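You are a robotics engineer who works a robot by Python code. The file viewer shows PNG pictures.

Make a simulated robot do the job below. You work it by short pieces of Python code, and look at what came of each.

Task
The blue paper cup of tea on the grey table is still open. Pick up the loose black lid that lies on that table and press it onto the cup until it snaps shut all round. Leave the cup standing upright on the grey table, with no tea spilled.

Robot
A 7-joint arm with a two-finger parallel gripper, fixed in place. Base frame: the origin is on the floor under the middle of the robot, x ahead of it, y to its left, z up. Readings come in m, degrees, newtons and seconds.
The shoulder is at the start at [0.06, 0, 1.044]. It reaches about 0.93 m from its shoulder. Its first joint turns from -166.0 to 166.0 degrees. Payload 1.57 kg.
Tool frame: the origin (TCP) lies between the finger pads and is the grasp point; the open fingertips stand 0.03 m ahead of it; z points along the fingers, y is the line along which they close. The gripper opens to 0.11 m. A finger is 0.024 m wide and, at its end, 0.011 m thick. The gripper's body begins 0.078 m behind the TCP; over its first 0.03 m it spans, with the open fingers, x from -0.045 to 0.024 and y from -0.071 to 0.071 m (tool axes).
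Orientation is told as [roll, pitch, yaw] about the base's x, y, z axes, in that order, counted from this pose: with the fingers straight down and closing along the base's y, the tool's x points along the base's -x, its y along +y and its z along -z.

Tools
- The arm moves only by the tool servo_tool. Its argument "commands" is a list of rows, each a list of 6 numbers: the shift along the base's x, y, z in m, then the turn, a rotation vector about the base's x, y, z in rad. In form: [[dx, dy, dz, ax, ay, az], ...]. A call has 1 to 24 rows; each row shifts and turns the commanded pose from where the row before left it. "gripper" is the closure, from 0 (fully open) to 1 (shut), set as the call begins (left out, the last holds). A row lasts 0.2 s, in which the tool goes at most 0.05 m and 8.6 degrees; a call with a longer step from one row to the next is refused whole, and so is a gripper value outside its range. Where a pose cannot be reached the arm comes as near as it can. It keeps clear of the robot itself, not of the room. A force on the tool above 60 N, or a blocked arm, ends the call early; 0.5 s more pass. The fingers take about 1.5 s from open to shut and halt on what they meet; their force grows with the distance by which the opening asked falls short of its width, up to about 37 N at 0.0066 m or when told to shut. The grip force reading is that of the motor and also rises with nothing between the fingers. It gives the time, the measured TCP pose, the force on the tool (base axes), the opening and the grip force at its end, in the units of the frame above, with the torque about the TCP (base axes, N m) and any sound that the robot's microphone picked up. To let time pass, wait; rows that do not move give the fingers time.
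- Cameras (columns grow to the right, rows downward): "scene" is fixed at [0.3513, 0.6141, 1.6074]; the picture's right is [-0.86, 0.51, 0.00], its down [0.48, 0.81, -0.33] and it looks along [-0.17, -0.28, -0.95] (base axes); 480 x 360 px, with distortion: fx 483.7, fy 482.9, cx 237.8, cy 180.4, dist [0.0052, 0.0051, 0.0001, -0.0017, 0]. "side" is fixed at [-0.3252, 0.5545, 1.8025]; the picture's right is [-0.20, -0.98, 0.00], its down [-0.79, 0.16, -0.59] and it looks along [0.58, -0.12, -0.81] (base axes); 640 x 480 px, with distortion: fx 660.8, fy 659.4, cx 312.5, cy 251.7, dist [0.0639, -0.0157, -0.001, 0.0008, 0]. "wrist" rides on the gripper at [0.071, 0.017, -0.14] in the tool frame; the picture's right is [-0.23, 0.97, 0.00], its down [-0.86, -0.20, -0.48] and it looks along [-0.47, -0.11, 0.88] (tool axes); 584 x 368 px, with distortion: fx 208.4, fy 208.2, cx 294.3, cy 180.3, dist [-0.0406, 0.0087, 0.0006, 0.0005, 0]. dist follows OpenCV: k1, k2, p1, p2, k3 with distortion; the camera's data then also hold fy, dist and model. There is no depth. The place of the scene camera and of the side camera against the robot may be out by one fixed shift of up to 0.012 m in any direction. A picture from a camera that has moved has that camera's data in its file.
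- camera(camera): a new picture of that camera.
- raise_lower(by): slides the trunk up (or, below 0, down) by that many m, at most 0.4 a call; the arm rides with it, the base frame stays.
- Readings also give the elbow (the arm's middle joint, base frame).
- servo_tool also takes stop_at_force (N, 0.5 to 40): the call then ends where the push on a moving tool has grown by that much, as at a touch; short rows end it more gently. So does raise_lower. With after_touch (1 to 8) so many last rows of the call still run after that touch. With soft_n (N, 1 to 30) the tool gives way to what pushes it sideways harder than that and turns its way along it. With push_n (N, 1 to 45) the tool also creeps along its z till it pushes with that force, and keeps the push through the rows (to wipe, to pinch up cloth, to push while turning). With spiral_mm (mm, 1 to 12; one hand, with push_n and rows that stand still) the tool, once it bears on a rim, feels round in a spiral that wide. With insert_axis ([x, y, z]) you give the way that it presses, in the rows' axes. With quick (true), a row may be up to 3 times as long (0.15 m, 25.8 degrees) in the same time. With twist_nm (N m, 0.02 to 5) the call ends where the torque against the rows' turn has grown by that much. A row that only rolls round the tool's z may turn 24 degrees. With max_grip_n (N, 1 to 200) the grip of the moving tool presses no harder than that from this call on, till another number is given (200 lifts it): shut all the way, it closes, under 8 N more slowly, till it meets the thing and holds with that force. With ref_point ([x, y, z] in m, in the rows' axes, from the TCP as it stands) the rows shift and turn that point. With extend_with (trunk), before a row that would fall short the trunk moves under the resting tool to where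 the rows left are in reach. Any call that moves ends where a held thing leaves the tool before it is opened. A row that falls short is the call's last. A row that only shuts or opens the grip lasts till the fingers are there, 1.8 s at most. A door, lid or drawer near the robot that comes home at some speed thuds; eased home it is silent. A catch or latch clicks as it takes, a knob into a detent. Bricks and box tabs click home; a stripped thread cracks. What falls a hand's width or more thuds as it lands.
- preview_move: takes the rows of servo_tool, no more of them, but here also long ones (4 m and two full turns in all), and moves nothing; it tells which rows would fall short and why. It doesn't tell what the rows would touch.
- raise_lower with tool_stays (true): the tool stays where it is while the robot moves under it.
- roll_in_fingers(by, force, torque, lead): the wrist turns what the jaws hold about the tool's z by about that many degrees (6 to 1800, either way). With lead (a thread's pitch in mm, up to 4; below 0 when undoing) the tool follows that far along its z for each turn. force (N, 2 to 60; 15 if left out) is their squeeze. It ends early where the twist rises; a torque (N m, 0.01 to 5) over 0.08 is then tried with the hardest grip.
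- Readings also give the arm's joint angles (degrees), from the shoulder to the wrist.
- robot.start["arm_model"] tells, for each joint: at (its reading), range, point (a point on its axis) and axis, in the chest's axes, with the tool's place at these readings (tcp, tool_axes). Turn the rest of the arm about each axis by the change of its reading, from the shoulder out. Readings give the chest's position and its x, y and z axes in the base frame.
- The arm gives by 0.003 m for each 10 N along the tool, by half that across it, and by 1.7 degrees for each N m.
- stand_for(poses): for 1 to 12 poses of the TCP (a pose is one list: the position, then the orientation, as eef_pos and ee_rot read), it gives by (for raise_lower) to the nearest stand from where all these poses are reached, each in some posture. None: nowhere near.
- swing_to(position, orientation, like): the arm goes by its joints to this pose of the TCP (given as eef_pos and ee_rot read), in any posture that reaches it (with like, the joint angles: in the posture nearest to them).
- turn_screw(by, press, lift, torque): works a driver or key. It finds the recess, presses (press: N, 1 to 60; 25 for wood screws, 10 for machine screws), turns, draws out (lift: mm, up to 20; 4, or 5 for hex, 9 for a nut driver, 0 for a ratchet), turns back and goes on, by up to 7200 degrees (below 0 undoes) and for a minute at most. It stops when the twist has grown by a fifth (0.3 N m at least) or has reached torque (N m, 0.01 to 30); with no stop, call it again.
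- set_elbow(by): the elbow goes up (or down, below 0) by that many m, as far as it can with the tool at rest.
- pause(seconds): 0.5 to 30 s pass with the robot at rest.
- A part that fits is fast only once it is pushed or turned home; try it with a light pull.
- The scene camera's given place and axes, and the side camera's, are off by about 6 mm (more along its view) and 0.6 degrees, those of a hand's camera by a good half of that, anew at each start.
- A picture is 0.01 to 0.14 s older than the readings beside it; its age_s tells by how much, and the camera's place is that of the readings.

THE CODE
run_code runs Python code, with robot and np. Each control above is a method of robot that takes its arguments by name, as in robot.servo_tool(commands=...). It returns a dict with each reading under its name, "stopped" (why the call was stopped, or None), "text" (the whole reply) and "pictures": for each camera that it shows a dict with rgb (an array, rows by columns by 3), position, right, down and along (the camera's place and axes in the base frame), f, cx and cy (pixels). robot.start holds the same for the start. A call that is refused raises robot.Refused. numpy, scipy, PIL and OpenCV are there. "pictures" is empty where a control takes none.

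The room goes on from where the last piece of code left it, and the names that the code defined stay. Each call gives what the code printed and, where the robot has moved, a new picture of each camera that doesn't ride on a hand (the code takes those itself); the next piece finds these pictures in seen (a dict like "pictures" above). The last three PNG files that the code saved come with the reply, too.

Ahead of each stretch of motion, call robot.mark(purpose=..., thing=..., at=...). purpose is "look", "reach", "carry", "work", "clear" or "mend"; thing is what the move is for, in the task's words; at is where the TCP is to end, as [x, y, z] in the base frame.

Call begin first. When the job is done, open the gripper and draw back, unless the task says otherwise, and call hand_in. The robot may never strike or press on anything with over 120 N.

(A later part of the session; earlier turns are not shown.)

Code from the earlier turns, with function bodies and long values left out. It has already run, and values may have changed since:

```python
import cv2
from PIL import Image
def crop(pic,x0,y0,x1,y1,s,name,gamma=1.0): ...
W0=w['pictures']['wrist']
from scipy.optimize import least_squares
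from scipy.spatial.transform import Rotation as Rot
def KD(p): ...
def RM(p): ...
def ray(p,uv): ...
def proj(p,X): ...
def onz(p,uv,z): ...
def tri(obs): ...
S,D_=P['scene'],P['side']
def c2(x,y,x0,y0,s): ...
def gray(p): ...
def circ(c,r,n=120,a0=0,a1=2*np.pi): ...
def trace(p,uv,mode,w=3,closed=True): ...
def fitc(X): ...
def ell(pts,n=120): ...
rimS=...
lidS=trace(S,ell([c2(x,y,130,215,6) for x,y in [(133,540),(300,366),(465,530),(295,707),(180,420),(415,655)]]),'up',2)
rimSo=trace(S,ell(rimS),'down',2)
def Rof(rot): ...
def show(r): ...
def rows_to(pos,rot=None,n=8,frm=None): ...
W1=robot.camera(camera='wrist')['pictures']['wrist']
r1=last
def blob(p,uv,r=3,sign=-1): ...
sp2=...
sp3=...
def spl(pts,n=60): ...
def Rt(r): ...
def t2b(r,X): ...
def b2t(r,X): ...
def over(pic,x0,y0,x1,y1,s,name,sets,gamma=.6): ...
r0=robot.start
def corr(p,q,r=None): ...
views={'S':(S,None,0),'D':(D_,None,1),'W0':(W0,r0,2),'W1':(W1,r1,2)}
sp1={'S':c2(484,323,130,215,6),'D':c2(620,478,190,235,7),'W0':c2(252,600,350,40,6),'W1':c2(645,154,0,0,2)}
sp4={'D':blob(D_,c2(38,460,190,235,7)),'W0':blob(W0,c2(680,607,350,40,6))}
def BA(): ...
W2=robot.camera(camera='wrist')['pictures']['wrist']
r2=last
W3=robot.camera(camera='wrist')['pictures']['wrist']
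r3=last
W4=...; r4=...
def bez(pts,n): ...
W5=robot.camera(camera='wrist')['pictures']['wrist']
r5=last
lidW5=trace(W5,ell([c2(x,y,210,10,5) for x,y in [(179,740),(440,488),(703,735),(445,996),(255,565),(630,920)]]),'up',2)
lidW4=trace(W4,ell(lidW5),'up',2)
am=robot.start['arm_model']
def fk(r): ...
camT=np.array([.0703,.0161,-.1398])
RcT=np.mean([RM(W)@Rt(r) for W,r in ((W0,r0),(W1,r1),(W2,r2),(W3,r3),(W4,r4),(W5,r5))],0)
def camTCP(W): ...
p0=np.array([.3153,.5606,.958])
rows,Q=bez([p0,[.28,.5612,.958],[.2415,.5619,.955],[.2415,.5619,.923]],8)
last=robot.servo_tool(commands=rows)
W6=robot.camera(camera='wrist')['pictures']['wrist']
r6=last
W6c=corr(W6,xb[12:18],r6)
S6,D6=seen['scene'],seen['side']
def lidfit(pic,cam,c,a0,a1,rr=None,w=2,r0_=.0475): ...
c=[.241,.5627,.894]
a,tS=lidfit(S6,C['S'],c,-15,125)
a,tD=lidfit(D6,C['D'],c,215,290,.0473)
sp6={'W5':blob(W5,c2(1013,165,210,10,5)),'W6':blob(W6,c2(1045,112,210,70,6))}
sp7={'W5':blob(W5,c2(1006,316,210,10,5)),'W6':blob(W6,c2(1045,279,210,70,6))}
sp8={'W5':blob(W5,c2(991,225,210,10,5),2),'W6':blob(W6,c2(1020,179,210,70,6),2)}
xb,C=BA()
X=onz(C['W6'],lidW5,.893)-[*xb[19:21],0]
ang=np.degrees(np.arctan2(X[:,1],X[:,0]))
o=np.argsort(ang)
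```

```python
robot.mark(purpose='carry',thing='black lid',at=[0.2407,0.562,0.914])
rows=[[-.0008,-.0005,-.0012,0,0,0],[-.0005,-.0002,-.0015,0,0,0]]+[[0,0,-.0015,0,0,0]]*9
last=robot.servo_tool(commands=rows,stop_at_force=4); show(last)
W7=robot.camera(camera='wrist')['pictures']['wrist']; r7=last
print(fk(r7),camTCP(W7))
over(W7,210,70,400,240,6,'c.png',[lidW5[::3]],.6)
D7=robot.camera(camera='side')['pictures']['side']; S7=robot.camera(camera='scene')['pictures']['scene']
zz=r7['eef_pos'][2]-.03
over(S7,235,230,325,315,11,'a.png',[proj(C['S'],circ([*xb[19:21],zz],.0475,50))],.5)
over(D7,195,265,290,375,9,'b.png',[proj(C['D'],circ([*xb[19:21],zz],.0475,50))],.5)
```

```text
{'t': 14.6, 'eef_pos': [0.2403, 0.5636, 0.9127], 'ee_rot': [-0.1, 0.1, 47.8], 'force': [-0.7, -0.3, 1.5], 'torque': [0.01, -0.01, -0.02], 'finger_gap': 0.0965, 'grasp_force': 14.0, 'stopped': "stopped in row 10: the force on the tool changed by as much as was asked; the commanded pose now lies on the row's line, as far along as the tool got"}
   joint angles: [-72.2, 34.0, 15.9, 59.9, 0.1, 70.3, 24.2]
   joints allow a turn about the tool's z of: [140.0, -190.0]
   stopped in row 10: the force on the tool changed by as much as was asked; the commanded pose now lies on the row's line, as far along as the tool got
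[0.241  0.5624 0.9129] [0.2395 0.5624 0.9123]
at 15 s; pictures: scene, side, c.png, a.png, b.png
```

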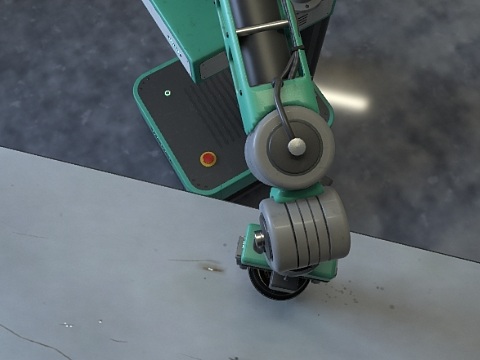

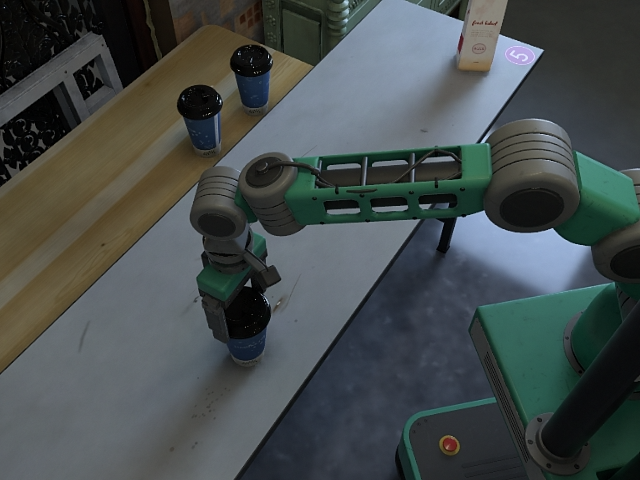

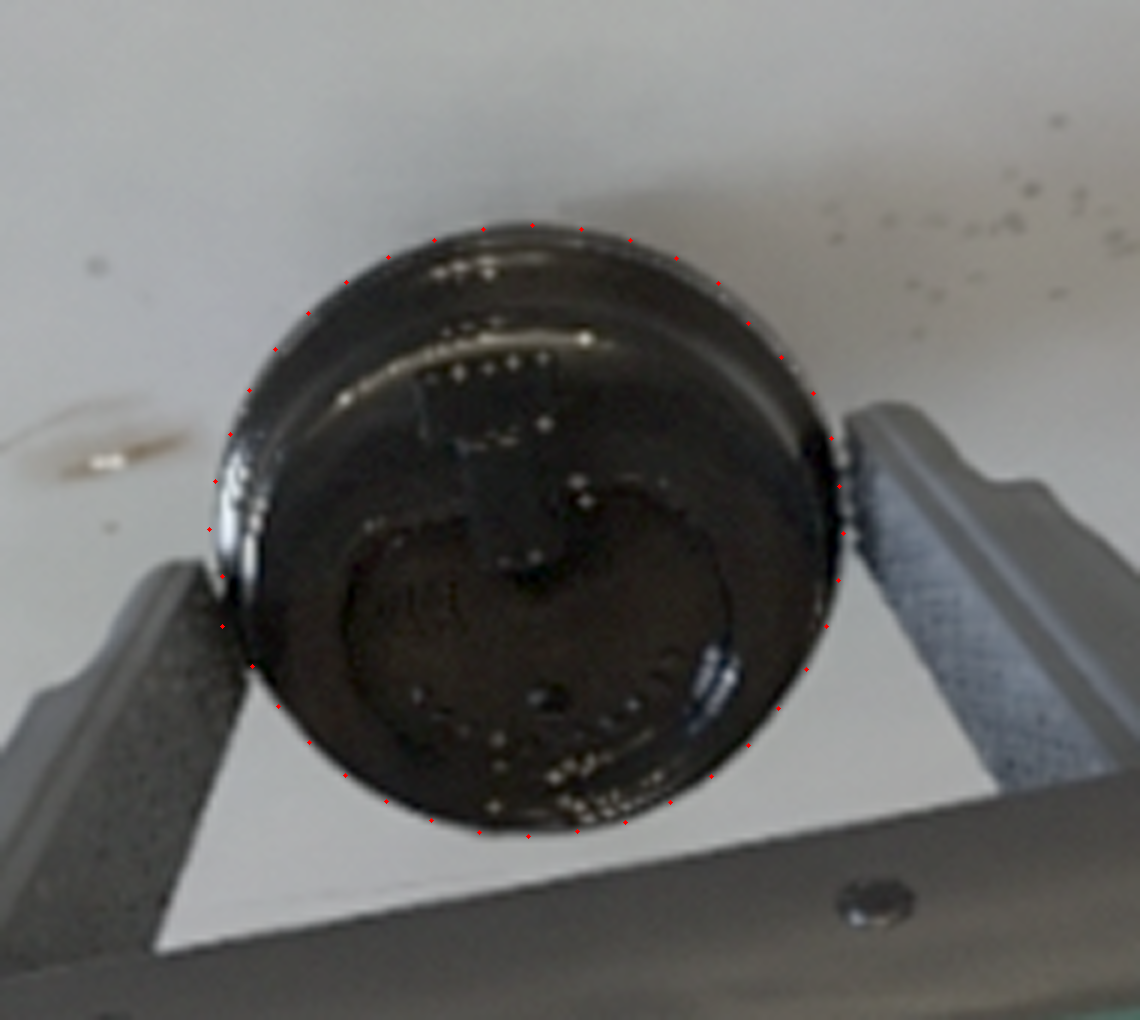

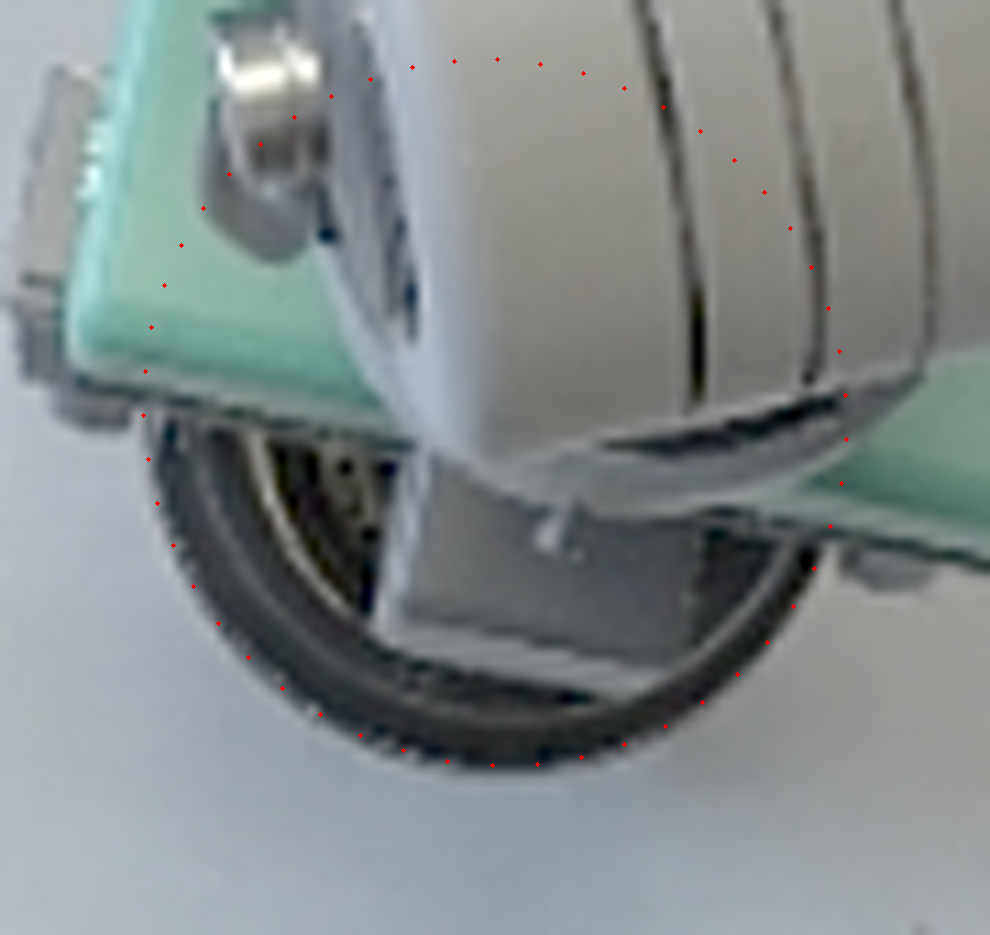

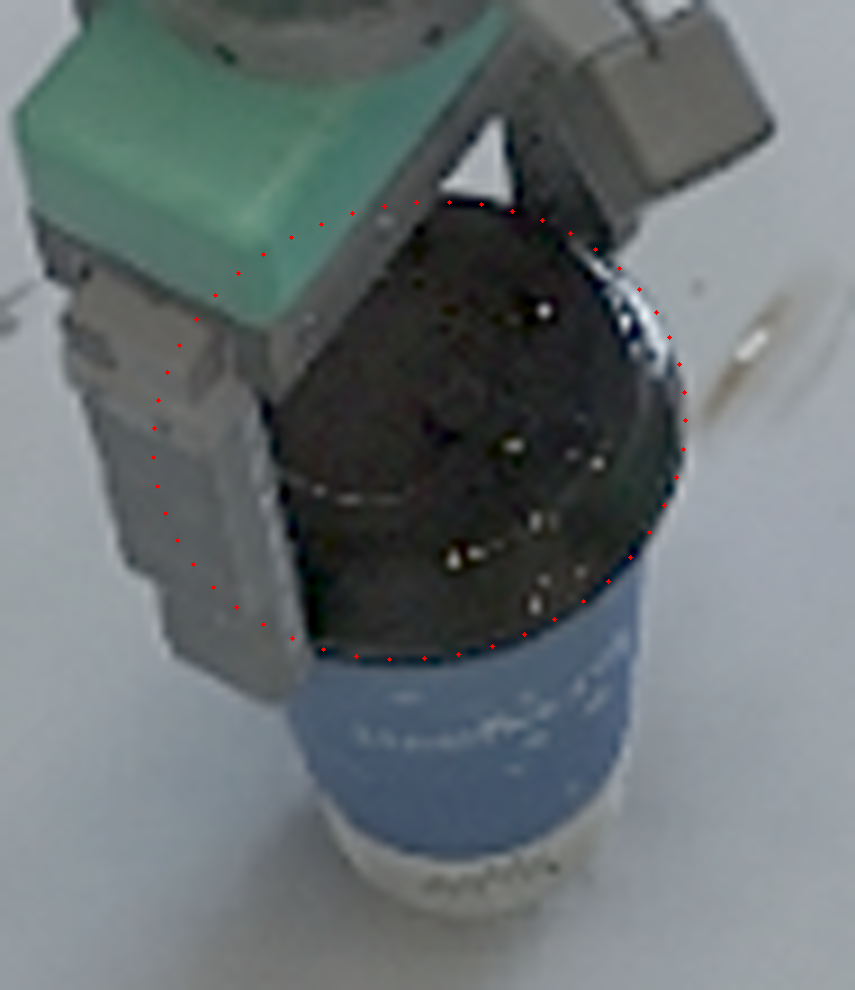

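```python
def look():
    global Wn,Dn,Sn
    Wn=robot.camera(camera='wrist')['pictures']['wrist']
    print(fk(last),camTCP(Wn))
    over(Wn,210,70,400,240,6,'c.png',[lidW5[::3]],.6)
    Dn=robot.camera(camera='side')['pictures']['side']; Sn=robot.camera(camera='scene')['pictures']['scene']
    over(Sn,235,230,325,315,11,'a.png',[proj(C['S'],circ([*xb[19:21],.8827],.0475,50))],.5)
    over(Dn,195,265,290,375,9,'b.png',[proj(C['D'],circ([*xb[19:21],.8827],.0475,50))],.5)
robot.mark(purpose='work',thing='black lid',at=[0.2407,0.562,0.908])
last=robot.servo_tool(commands=[[0,0,-.001,0,0,0]]*9+[[0]*6]*3,stop_at_force=22); show(last)
look(); W8,D8,S8,r8=Wn,Dn,Sn,last
```

```text
{'t': 17.1, 'eef_pos': [0.2417, 0.5634, 0.9102], 'ee_rot': [0.2, -0.1, 48.0], 'force': [-3.4, 0.7, 13.9], 'torque': [-0.06, 0.1, 0.03], 'finger_gap': 0.0965, 'grasp_force': 13.8, 'stopped': None}
   mean force: [-3.27, -0.88, 13.62]
   joint angles: [-72.1, 34.0, 16.0, 60.0, -0.2, 69.9, 24.3]
   joints allow a turn about the tool's z of: [140.0, -190.0]
   heard: snap
[0.241  0.5631 0.9116] [0.2401 0.5612 0.9109]
at 17 s; pictures: scene, side, c.png, a.png, b.png
```

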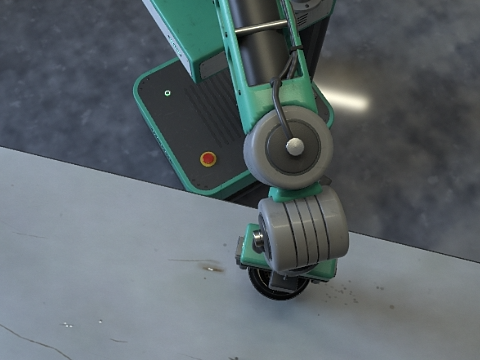

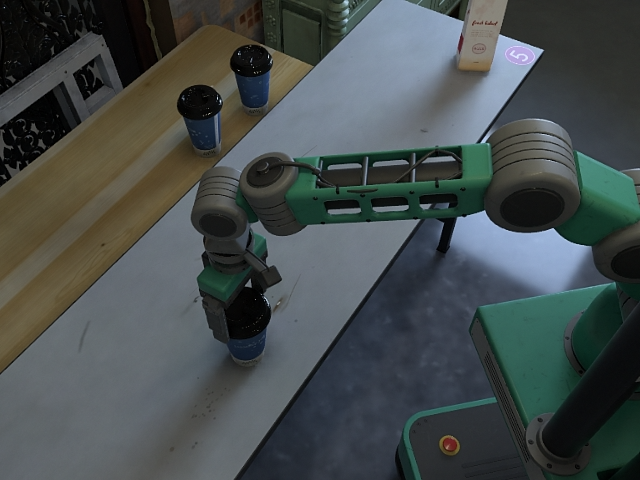

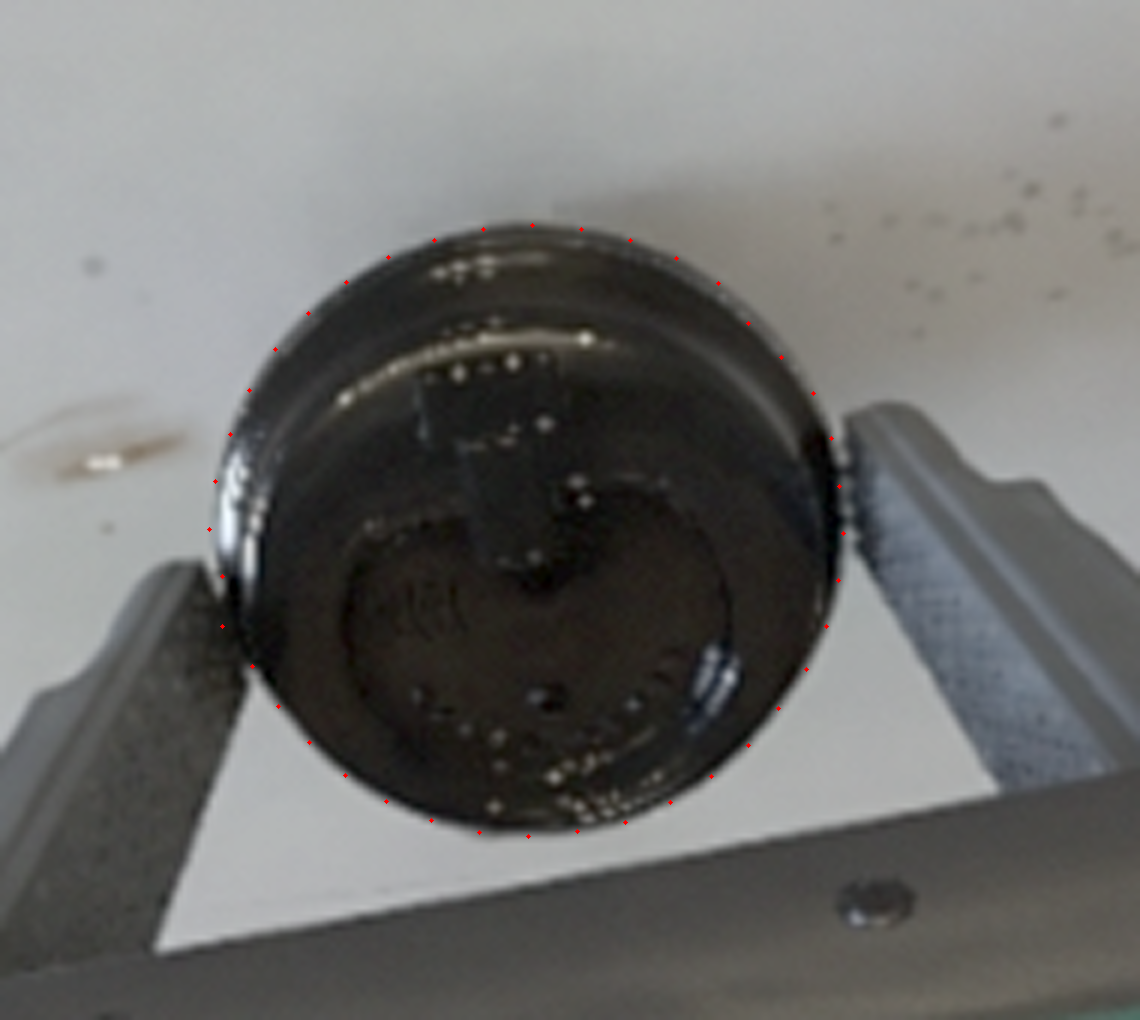

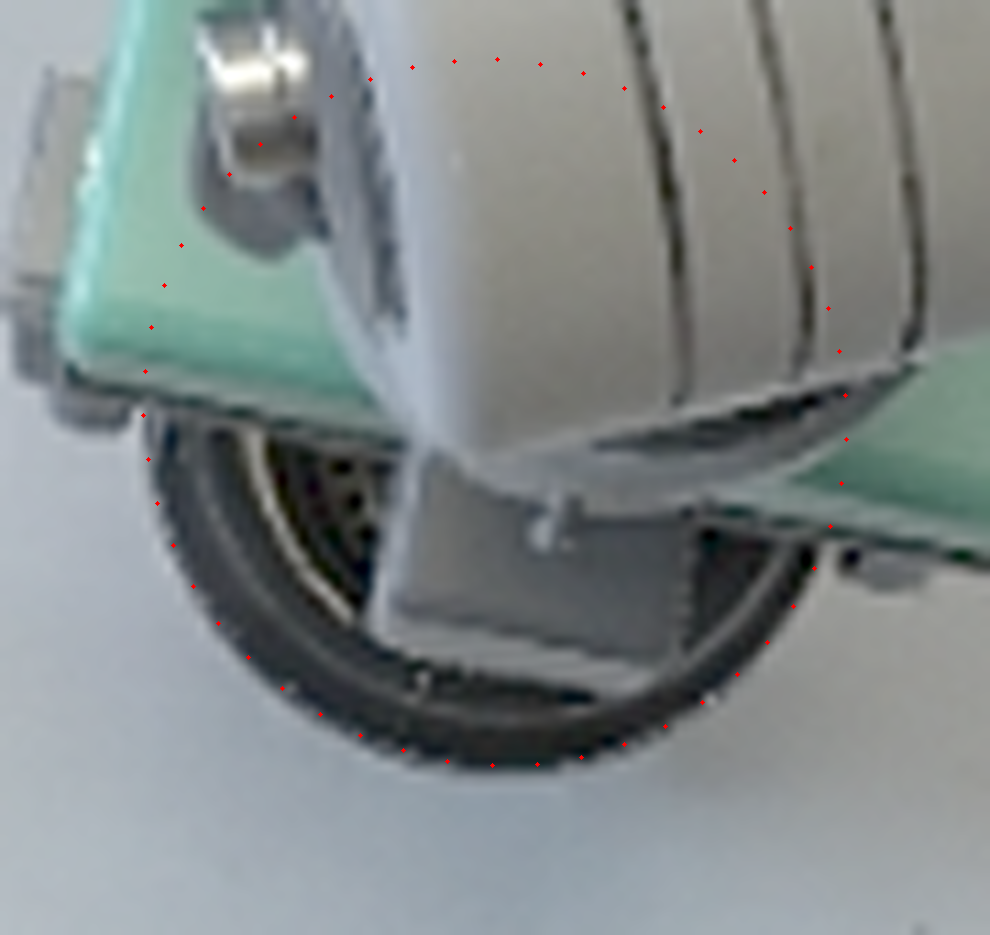

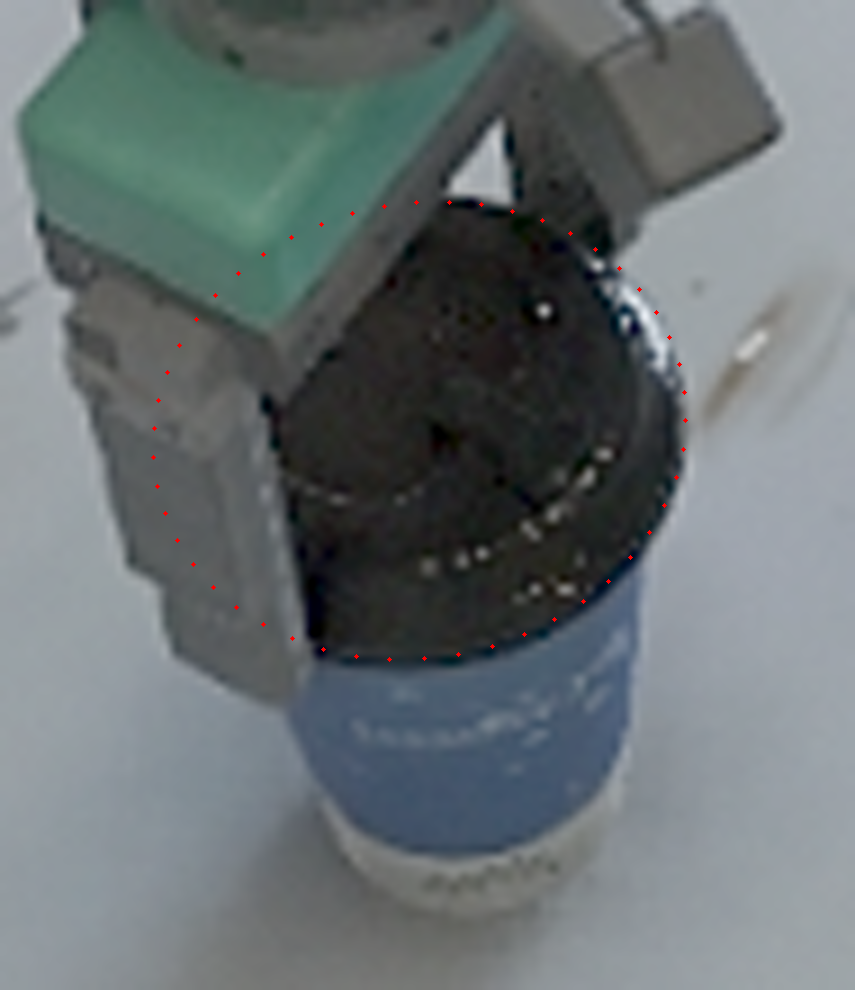

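```python
robot.mark(purpose='work',thing='black lid',at=[0.2407,0.562,0.909])
last=robot.servo_tool(commands=[[-.00025,-.00007,-.001,0,0,0]]*6+[[0]*6]*3,stop_at_force=13); show(last)
look(); W9,D9,S9,r9=Wn,Dn,Sn,last
```

```text
{'t': 19.1, 'eef_pos': [0.2399, 0.5628, 0.908], 'ee_rot': [0.3, -0.3, 48.1], 'force': [-2.3, 1.4, 16.6], 'torque': [0.04, 0.08, 0.04], 'finger_gap': 0.0965, 'grasp_force': 14.1, 'stopped': None}
   mean force: [-1.38, 1.57, 18.17]
   joint angles: [-72.1, 33.6, 16.4, 60.6, -0.4, 68.9, 24.4]
   joints allow a turn about the tool's z of: [140.0, -190.0]
[0.2406 0.563  0.9085] [0.2397 0.5619 0.9078]
at 19 s; pictures: scene, side, c.png, a.png, b.png
```

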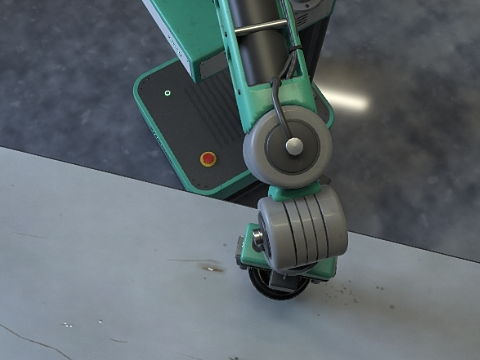

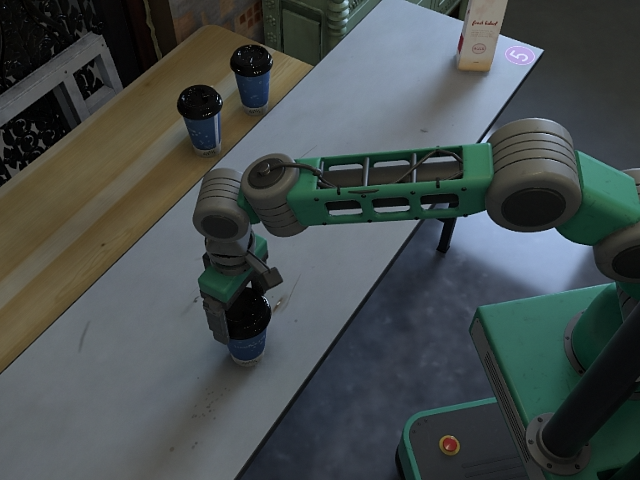

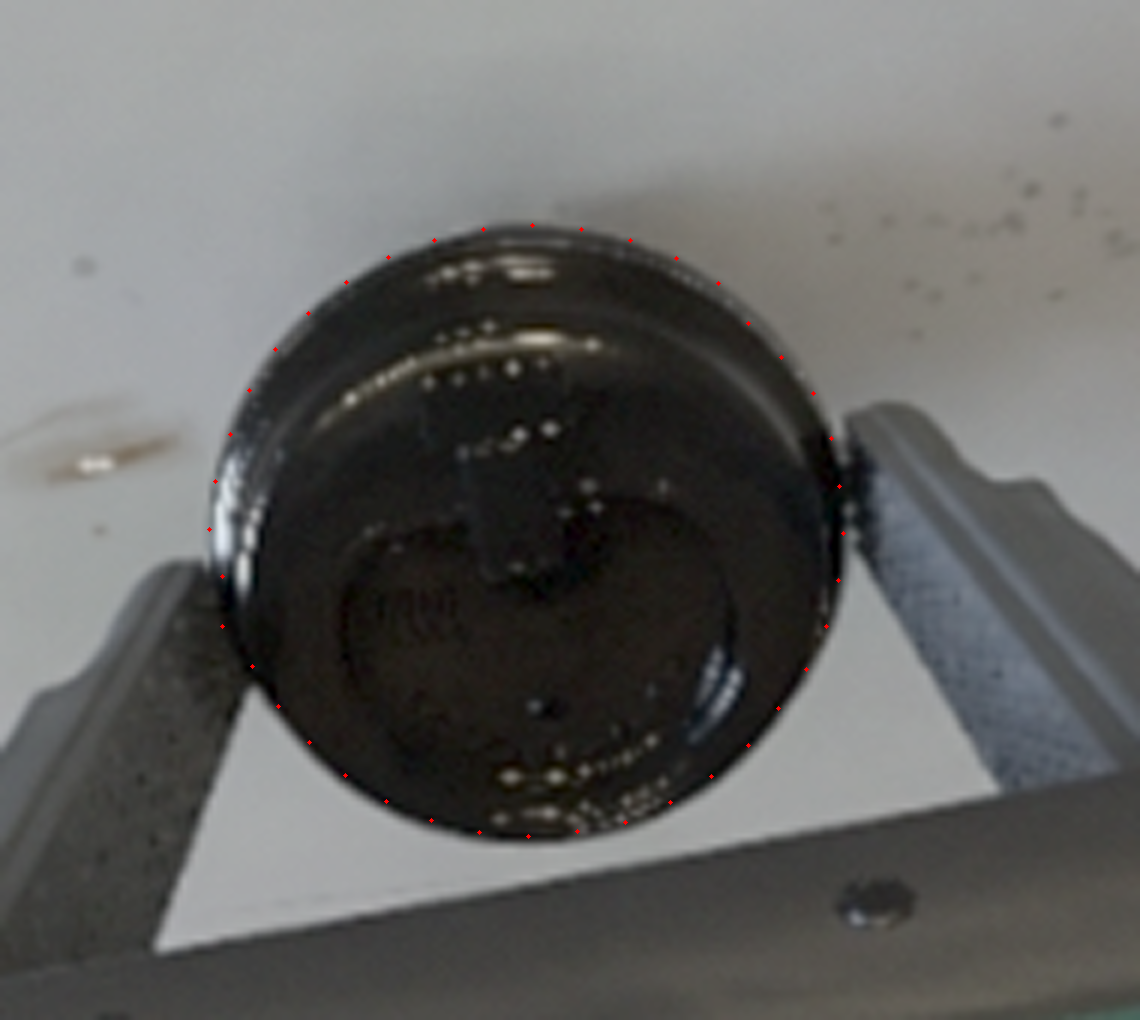

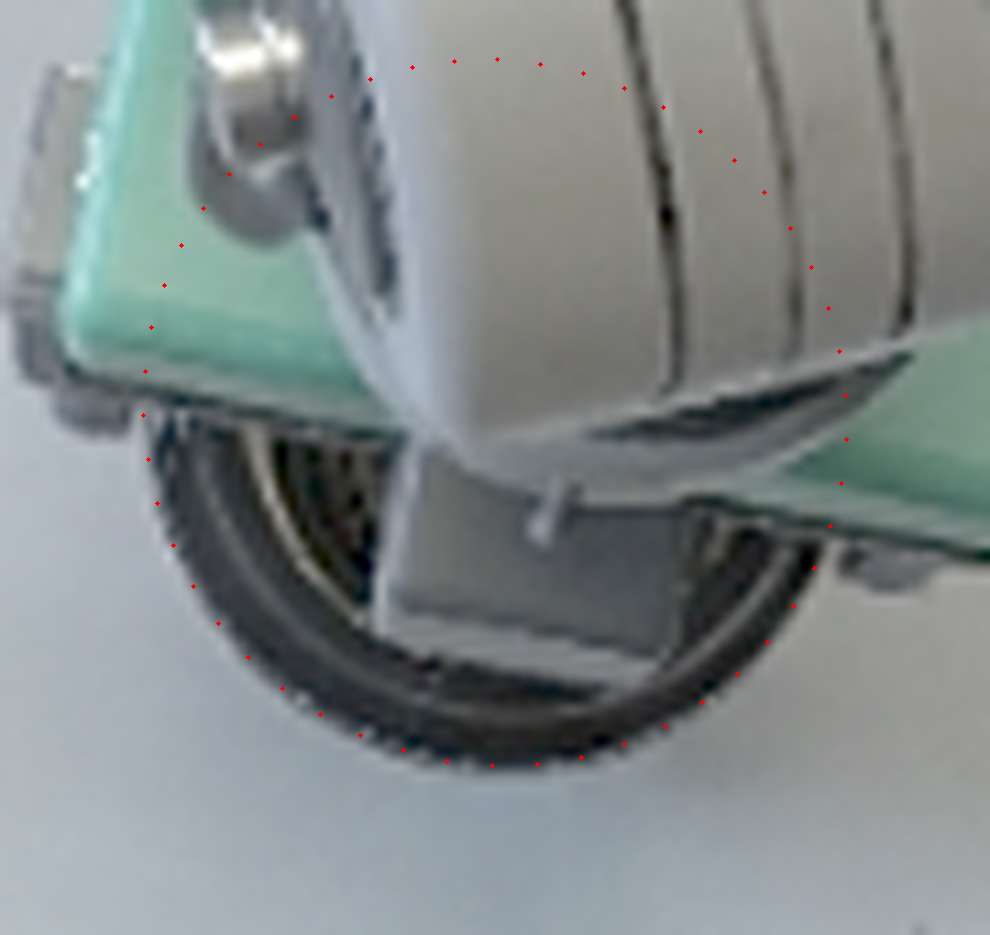

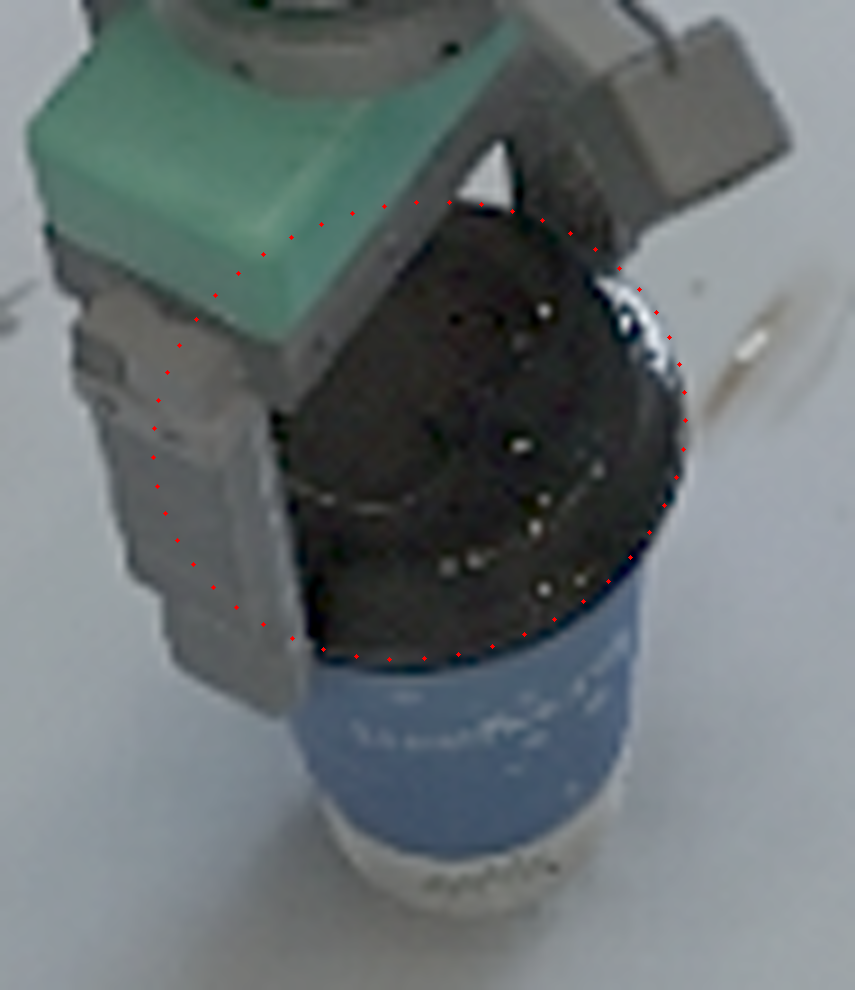

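```python
def edge_sub(pic,uv,w=2.5,ch=None,sign=1):
    g=(gray(pic) if ch is None else pic['rgb'][...,ch]).astype(np.float32)
    t=np.gradient(uv,axis=0); nn=np.c_[t[:,1],-t[:,0]]; nn/=np.linalg.norm(nn,axis=1)[:,None]
    if np.mean(np.sum(nn*(uv-uv.mean(0)),1))<0: nn=-nn
    s=np.arange(-w,w+.01,.05); out=[]
    for q,n in zip(uv,nn):
        pts=(q+s[:,None]*n).astype(np.float32); v=sign*cv2.remap(g,pts[None,:,0].copy(),pts[None,:,1].copy(),cv2.INTER_LINEAR)[0]
        lo,hi=v[:12].mean(),v[-12:].mean(); i=np.argmax(v>(lo+hi)/2); out.append(pts[i])
    return np.array(out,float)
def zcyl(cam,uv,c,rr):
    d=ray(cam,uv); o=cam['position'][:2]-np.array(c[:2])
    a=(d[:,:2]**2).sum(1); b=2*d[:,:2]@o; cc=o@o-rr*rr
    t=(-b-np.sqrt(b*b-4*a*cc))/(2*a); return cam['position'][2]+t*d[:,2]
cupc=xb[19:21]
for nm,Dp,Sp,z in (('7',D7,S7,.882),('8',D8,S8,.881),('9',D9,S9,.880)):
    a,_=lidfit(Sp,C['S'],[*cupc,z],-15,125,.0473); 
    uv=edge_sub(Dp,proj(C['D'],circ([*cupc,z],.0473,48,np.radians(162),np.radians(228))),3)
    zz=zcyl(C['D'],uv,a[0],.0473)
    print(nm,a[0],zz.mean(),zz.reshape(4,-1).mean(1))
for nm,Wp in (('6',W6),('7',W7),('8',W8),('9',W9)):
    uv=edge_sub(Wp,ell(lidW5),3.5); X=b2t(r4,onz(corr(W4,xb[12:18],r4),uv,.7504))
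    ang=np.degrees(np.arctan2(X[:,1],X[:,0])); rr=1000*np.hypot(X[:,0],X[:,1])
    print(nm,[round(float(np.median(rr[abs((ang-a+180)%360-180)<12])),1) for a in (-150,-120,-30,0,30,60,120,150,180)])
def tile(pics,box,s,name,gamma=.5):
    x0,y0,x1,y1=box
    ims=[cv2.resize((255*(p['rgb'][y0:y1,x0:x1]/255.)**gamma).astype(np.uint8),None,fx=s,fy=s,interpolation=cv2.INTER_CUBIC) for p in pics]
    Image.fromarray(np.hstack(ims)).save(name)
tile([D_,D7,D8,D9],(212,280,277,372),6,'a.png')
```

```text
7 [0.2412 0.563 ] 0.8770795585635129 [0.8781 0.8773 0.8778 0.8751]
8 [0.2412 0.5629] 0.8762214718575098 [0.8768 0.8762 0.8778 0.8741]
9 [0.2407 0.5629] 0.8752538573621423 [0.8762 0.8761 0.8752 0.8735]
6 [51.0, 48.3, 47.5, 48.4, 48.1, 47.2, 47.8, 49.3, 51.4]
7 [51.0, 48.4, 47.5, 48.2, 48.2, 47.1, 47.8, 49.3, 51.4]
8 [51.0, 48.3, 47.5, 48.2, 48.2, 47.2, 47.8, 49.3, 51.4]
9 [52.6, 49.9, 47.5, 48.0, 48.1, 47.2, 48.7, 50.9, 53.1]
at 19 s; pictures: a.png
```

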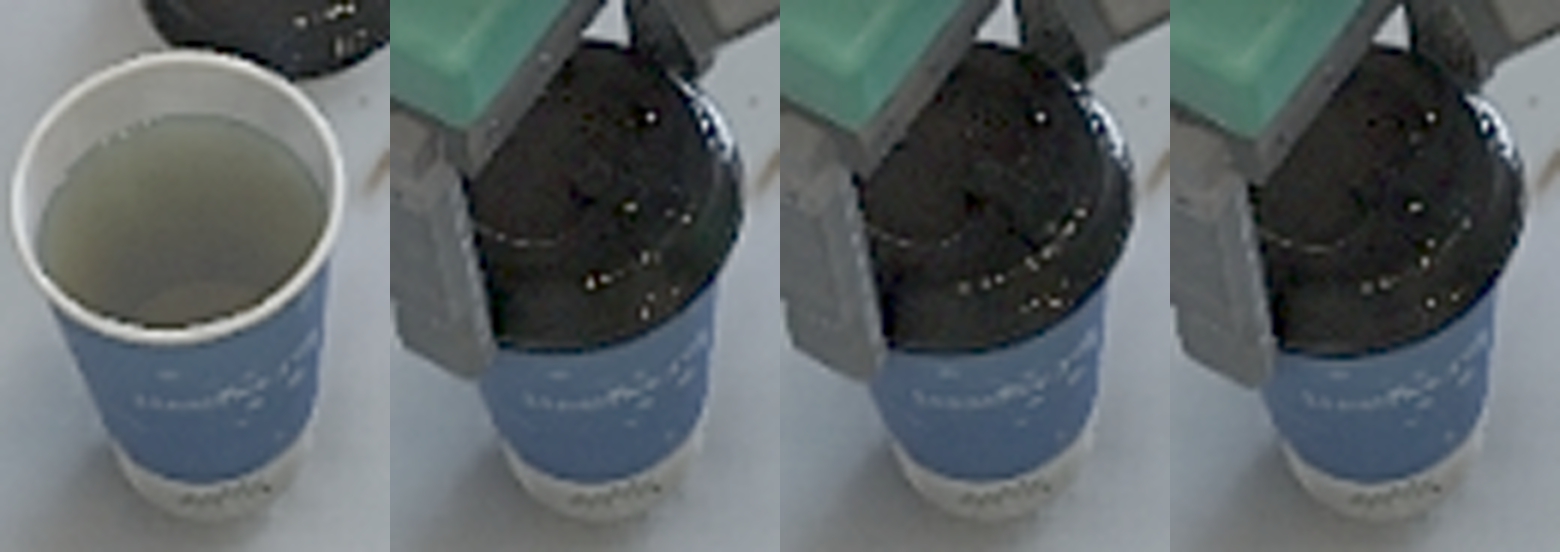

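```python
Ds=[robot.camera(camera='side')['pictures']['side'] for i in range(6)]
Dm=dict(D9); Dm['rgb']=np.mean([d['rgb'] for d in Ds],0)
camD=C['D']
def edge_g(img,uv,cen,w=2.5):
    g=img.astype(np.float32)
    t=np.gradient(uv,axis=0); nn=np.c_[t[:,1],-t[:,0]]; nn/=np.linalg.norm(nn,axis=1)[:,None]
    if np.mean(np.sum(nn*(uv-cen),1))<0: nn=-nn
    s=np.arange(-w,w+.01,.05); out=[]
    for q,n in zip(uv,nn):
        pts=(q+s[:,None]*n).astype(np.float32); v=cv2.remap(g,pts[None,:,0].copy(),pts[None,:,1].copy(),cv2.INTER_CUBIC)[0]
        d=np.clip(np.gradient(v),0,None)**2; out.append(q+n*(d@s)/(d.sum()+1e-9))
    return np.array(out,float)
def fitcup(pic,c0,h0=.112,rb=None,R=.0475):
    G=gray(pic); x=np.r_[c0,h0,.032 if rb is None else rb]
    for it in range(5):
        c=x[:3]; az=np.arctan2(*(camD['position'][:2]-c[:2])[::-1]); cb=c-[0,0,x[3]]
        e1=edge_g(G,proj(camD,circ(c,R,70,az-1.65,az+1.5)),proj(camD,c)[0],3 if it<2 else 2)
        e2=edge_g(pic['rgb'][...,0],proj(camD,circ(cb,x[4],40,az-1.1,az+1.1)),proj(camD,cb)[0],4 if it<2 else 2)
        def f(x):
            X=onz(camD,e1,x[2]); Y=onz(camD,e2,x[2]-x[3])
            r=[np.hypot(*(X[:,:2]-x[:2]).T)-R,np.hypot(*(Y[:,:2]-x[:2]).T)-x[4]]
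            if rb is not None: r.append([100*(x[4]-rb)])
            return np.concatenate(r)
        x=least_squares(f,x,loss='soft_l1',f_scale=.0004,x_scale=.001).x
    return x,e1,e2
res=[]
for c0 in ([.2407,.5629,.877],onz(camD,c2(281,555,165,35,8),.875)[0],onz(camD,c2(693,222,165,35,8),.875)[0]):
    x,e1,e2=fitcup(Dm,np.array(c0),rb=.031); print(x); res+= [e1,e2]
over(Dm,165,35,285,165,8,'b.png',res)
over(Dm,195,265,290,375,9,'a.png',res)
```

```text
[0.2297 0.5627 0.8964 0.1025 0.031 ]
[0.775  0.5762 0.8575 0.1027 0.031 ]
[0.886  0.4502 0.8579 0.1027 0.031 ]
at 19 s; pictures: b.png, a.png
```

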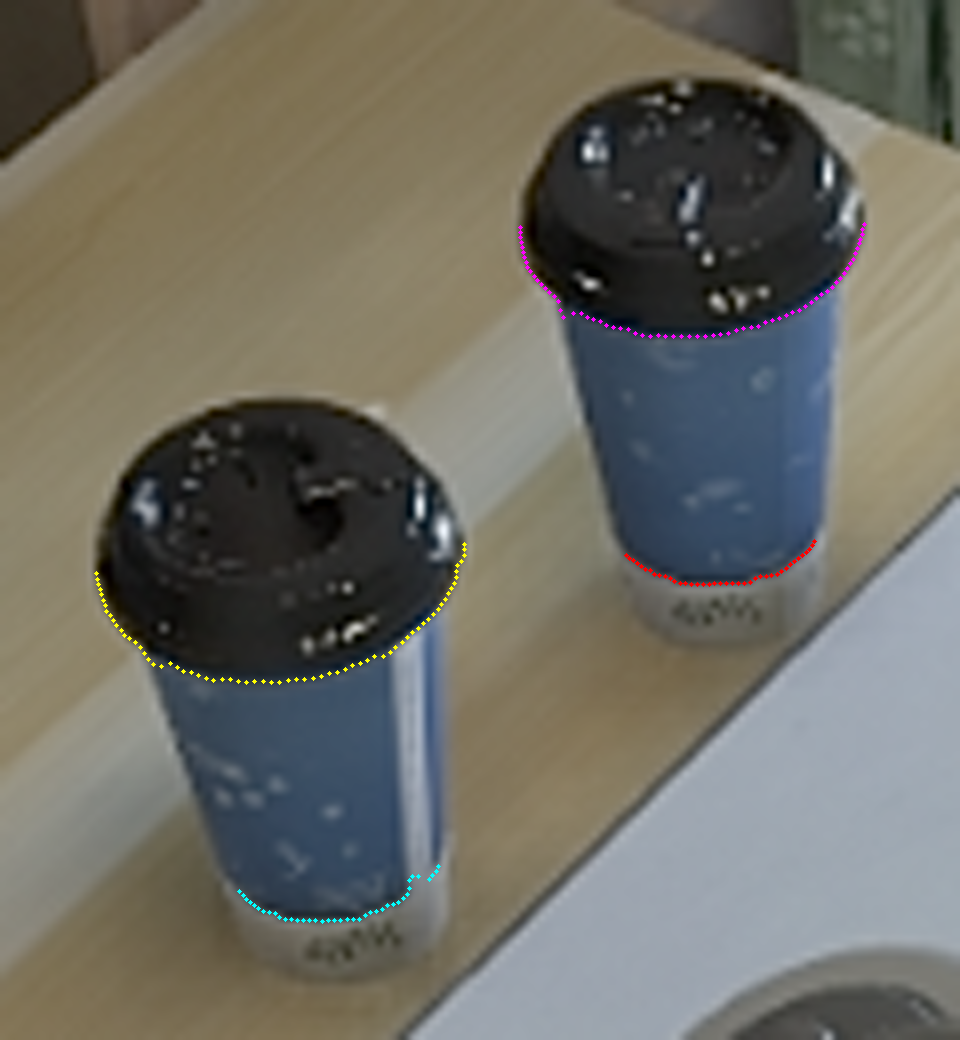

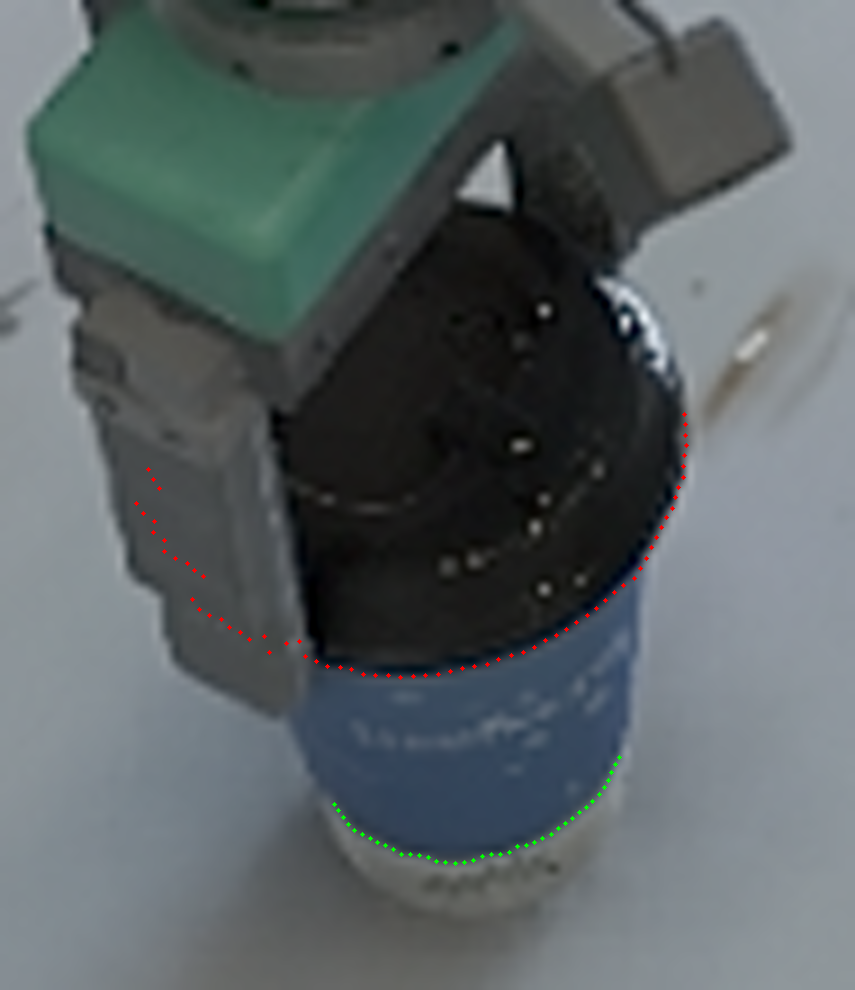

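```python
robot.mark(purpose='work',thing='black lid',at=[0.2407,0.562,0.910])
last=robot.servo_tool(commands=[[.00015,.00004,.002,0,0,0]]*6+[[0,0,.0012,0,0,0]]*2+[[0]*6]*4); show(last)
look(); W10,D10,S10,r10=Wn,Dn,Sn,last
```

```text
{'t': 21.6, 'eef_pos': [0.2407, 0.5617, 0.9112], 'ee_rot': [-0.1, 0.1, 47.9], 'force': [0.0, 0.5, -4.7], 'torque': [0.0, -0.01, 0.01], 'finger_gap': 0.0959, 'grasp_force': 14.2, 'stopped': None}
   mean force: [0.18, -0.02, -3.84]
   joint angles: [-72.2, 33.6, 16.1, 60.4, 0.1, 70.0, 24.2]
   joints allow a turn about the tool's z of: [140.0, -190.0]
[0.2405 0.5609 0.9116] [0.2396 0.5597 0.9105]
at 22 s; pictures: scene, side, c.png, a.png, b.png
```

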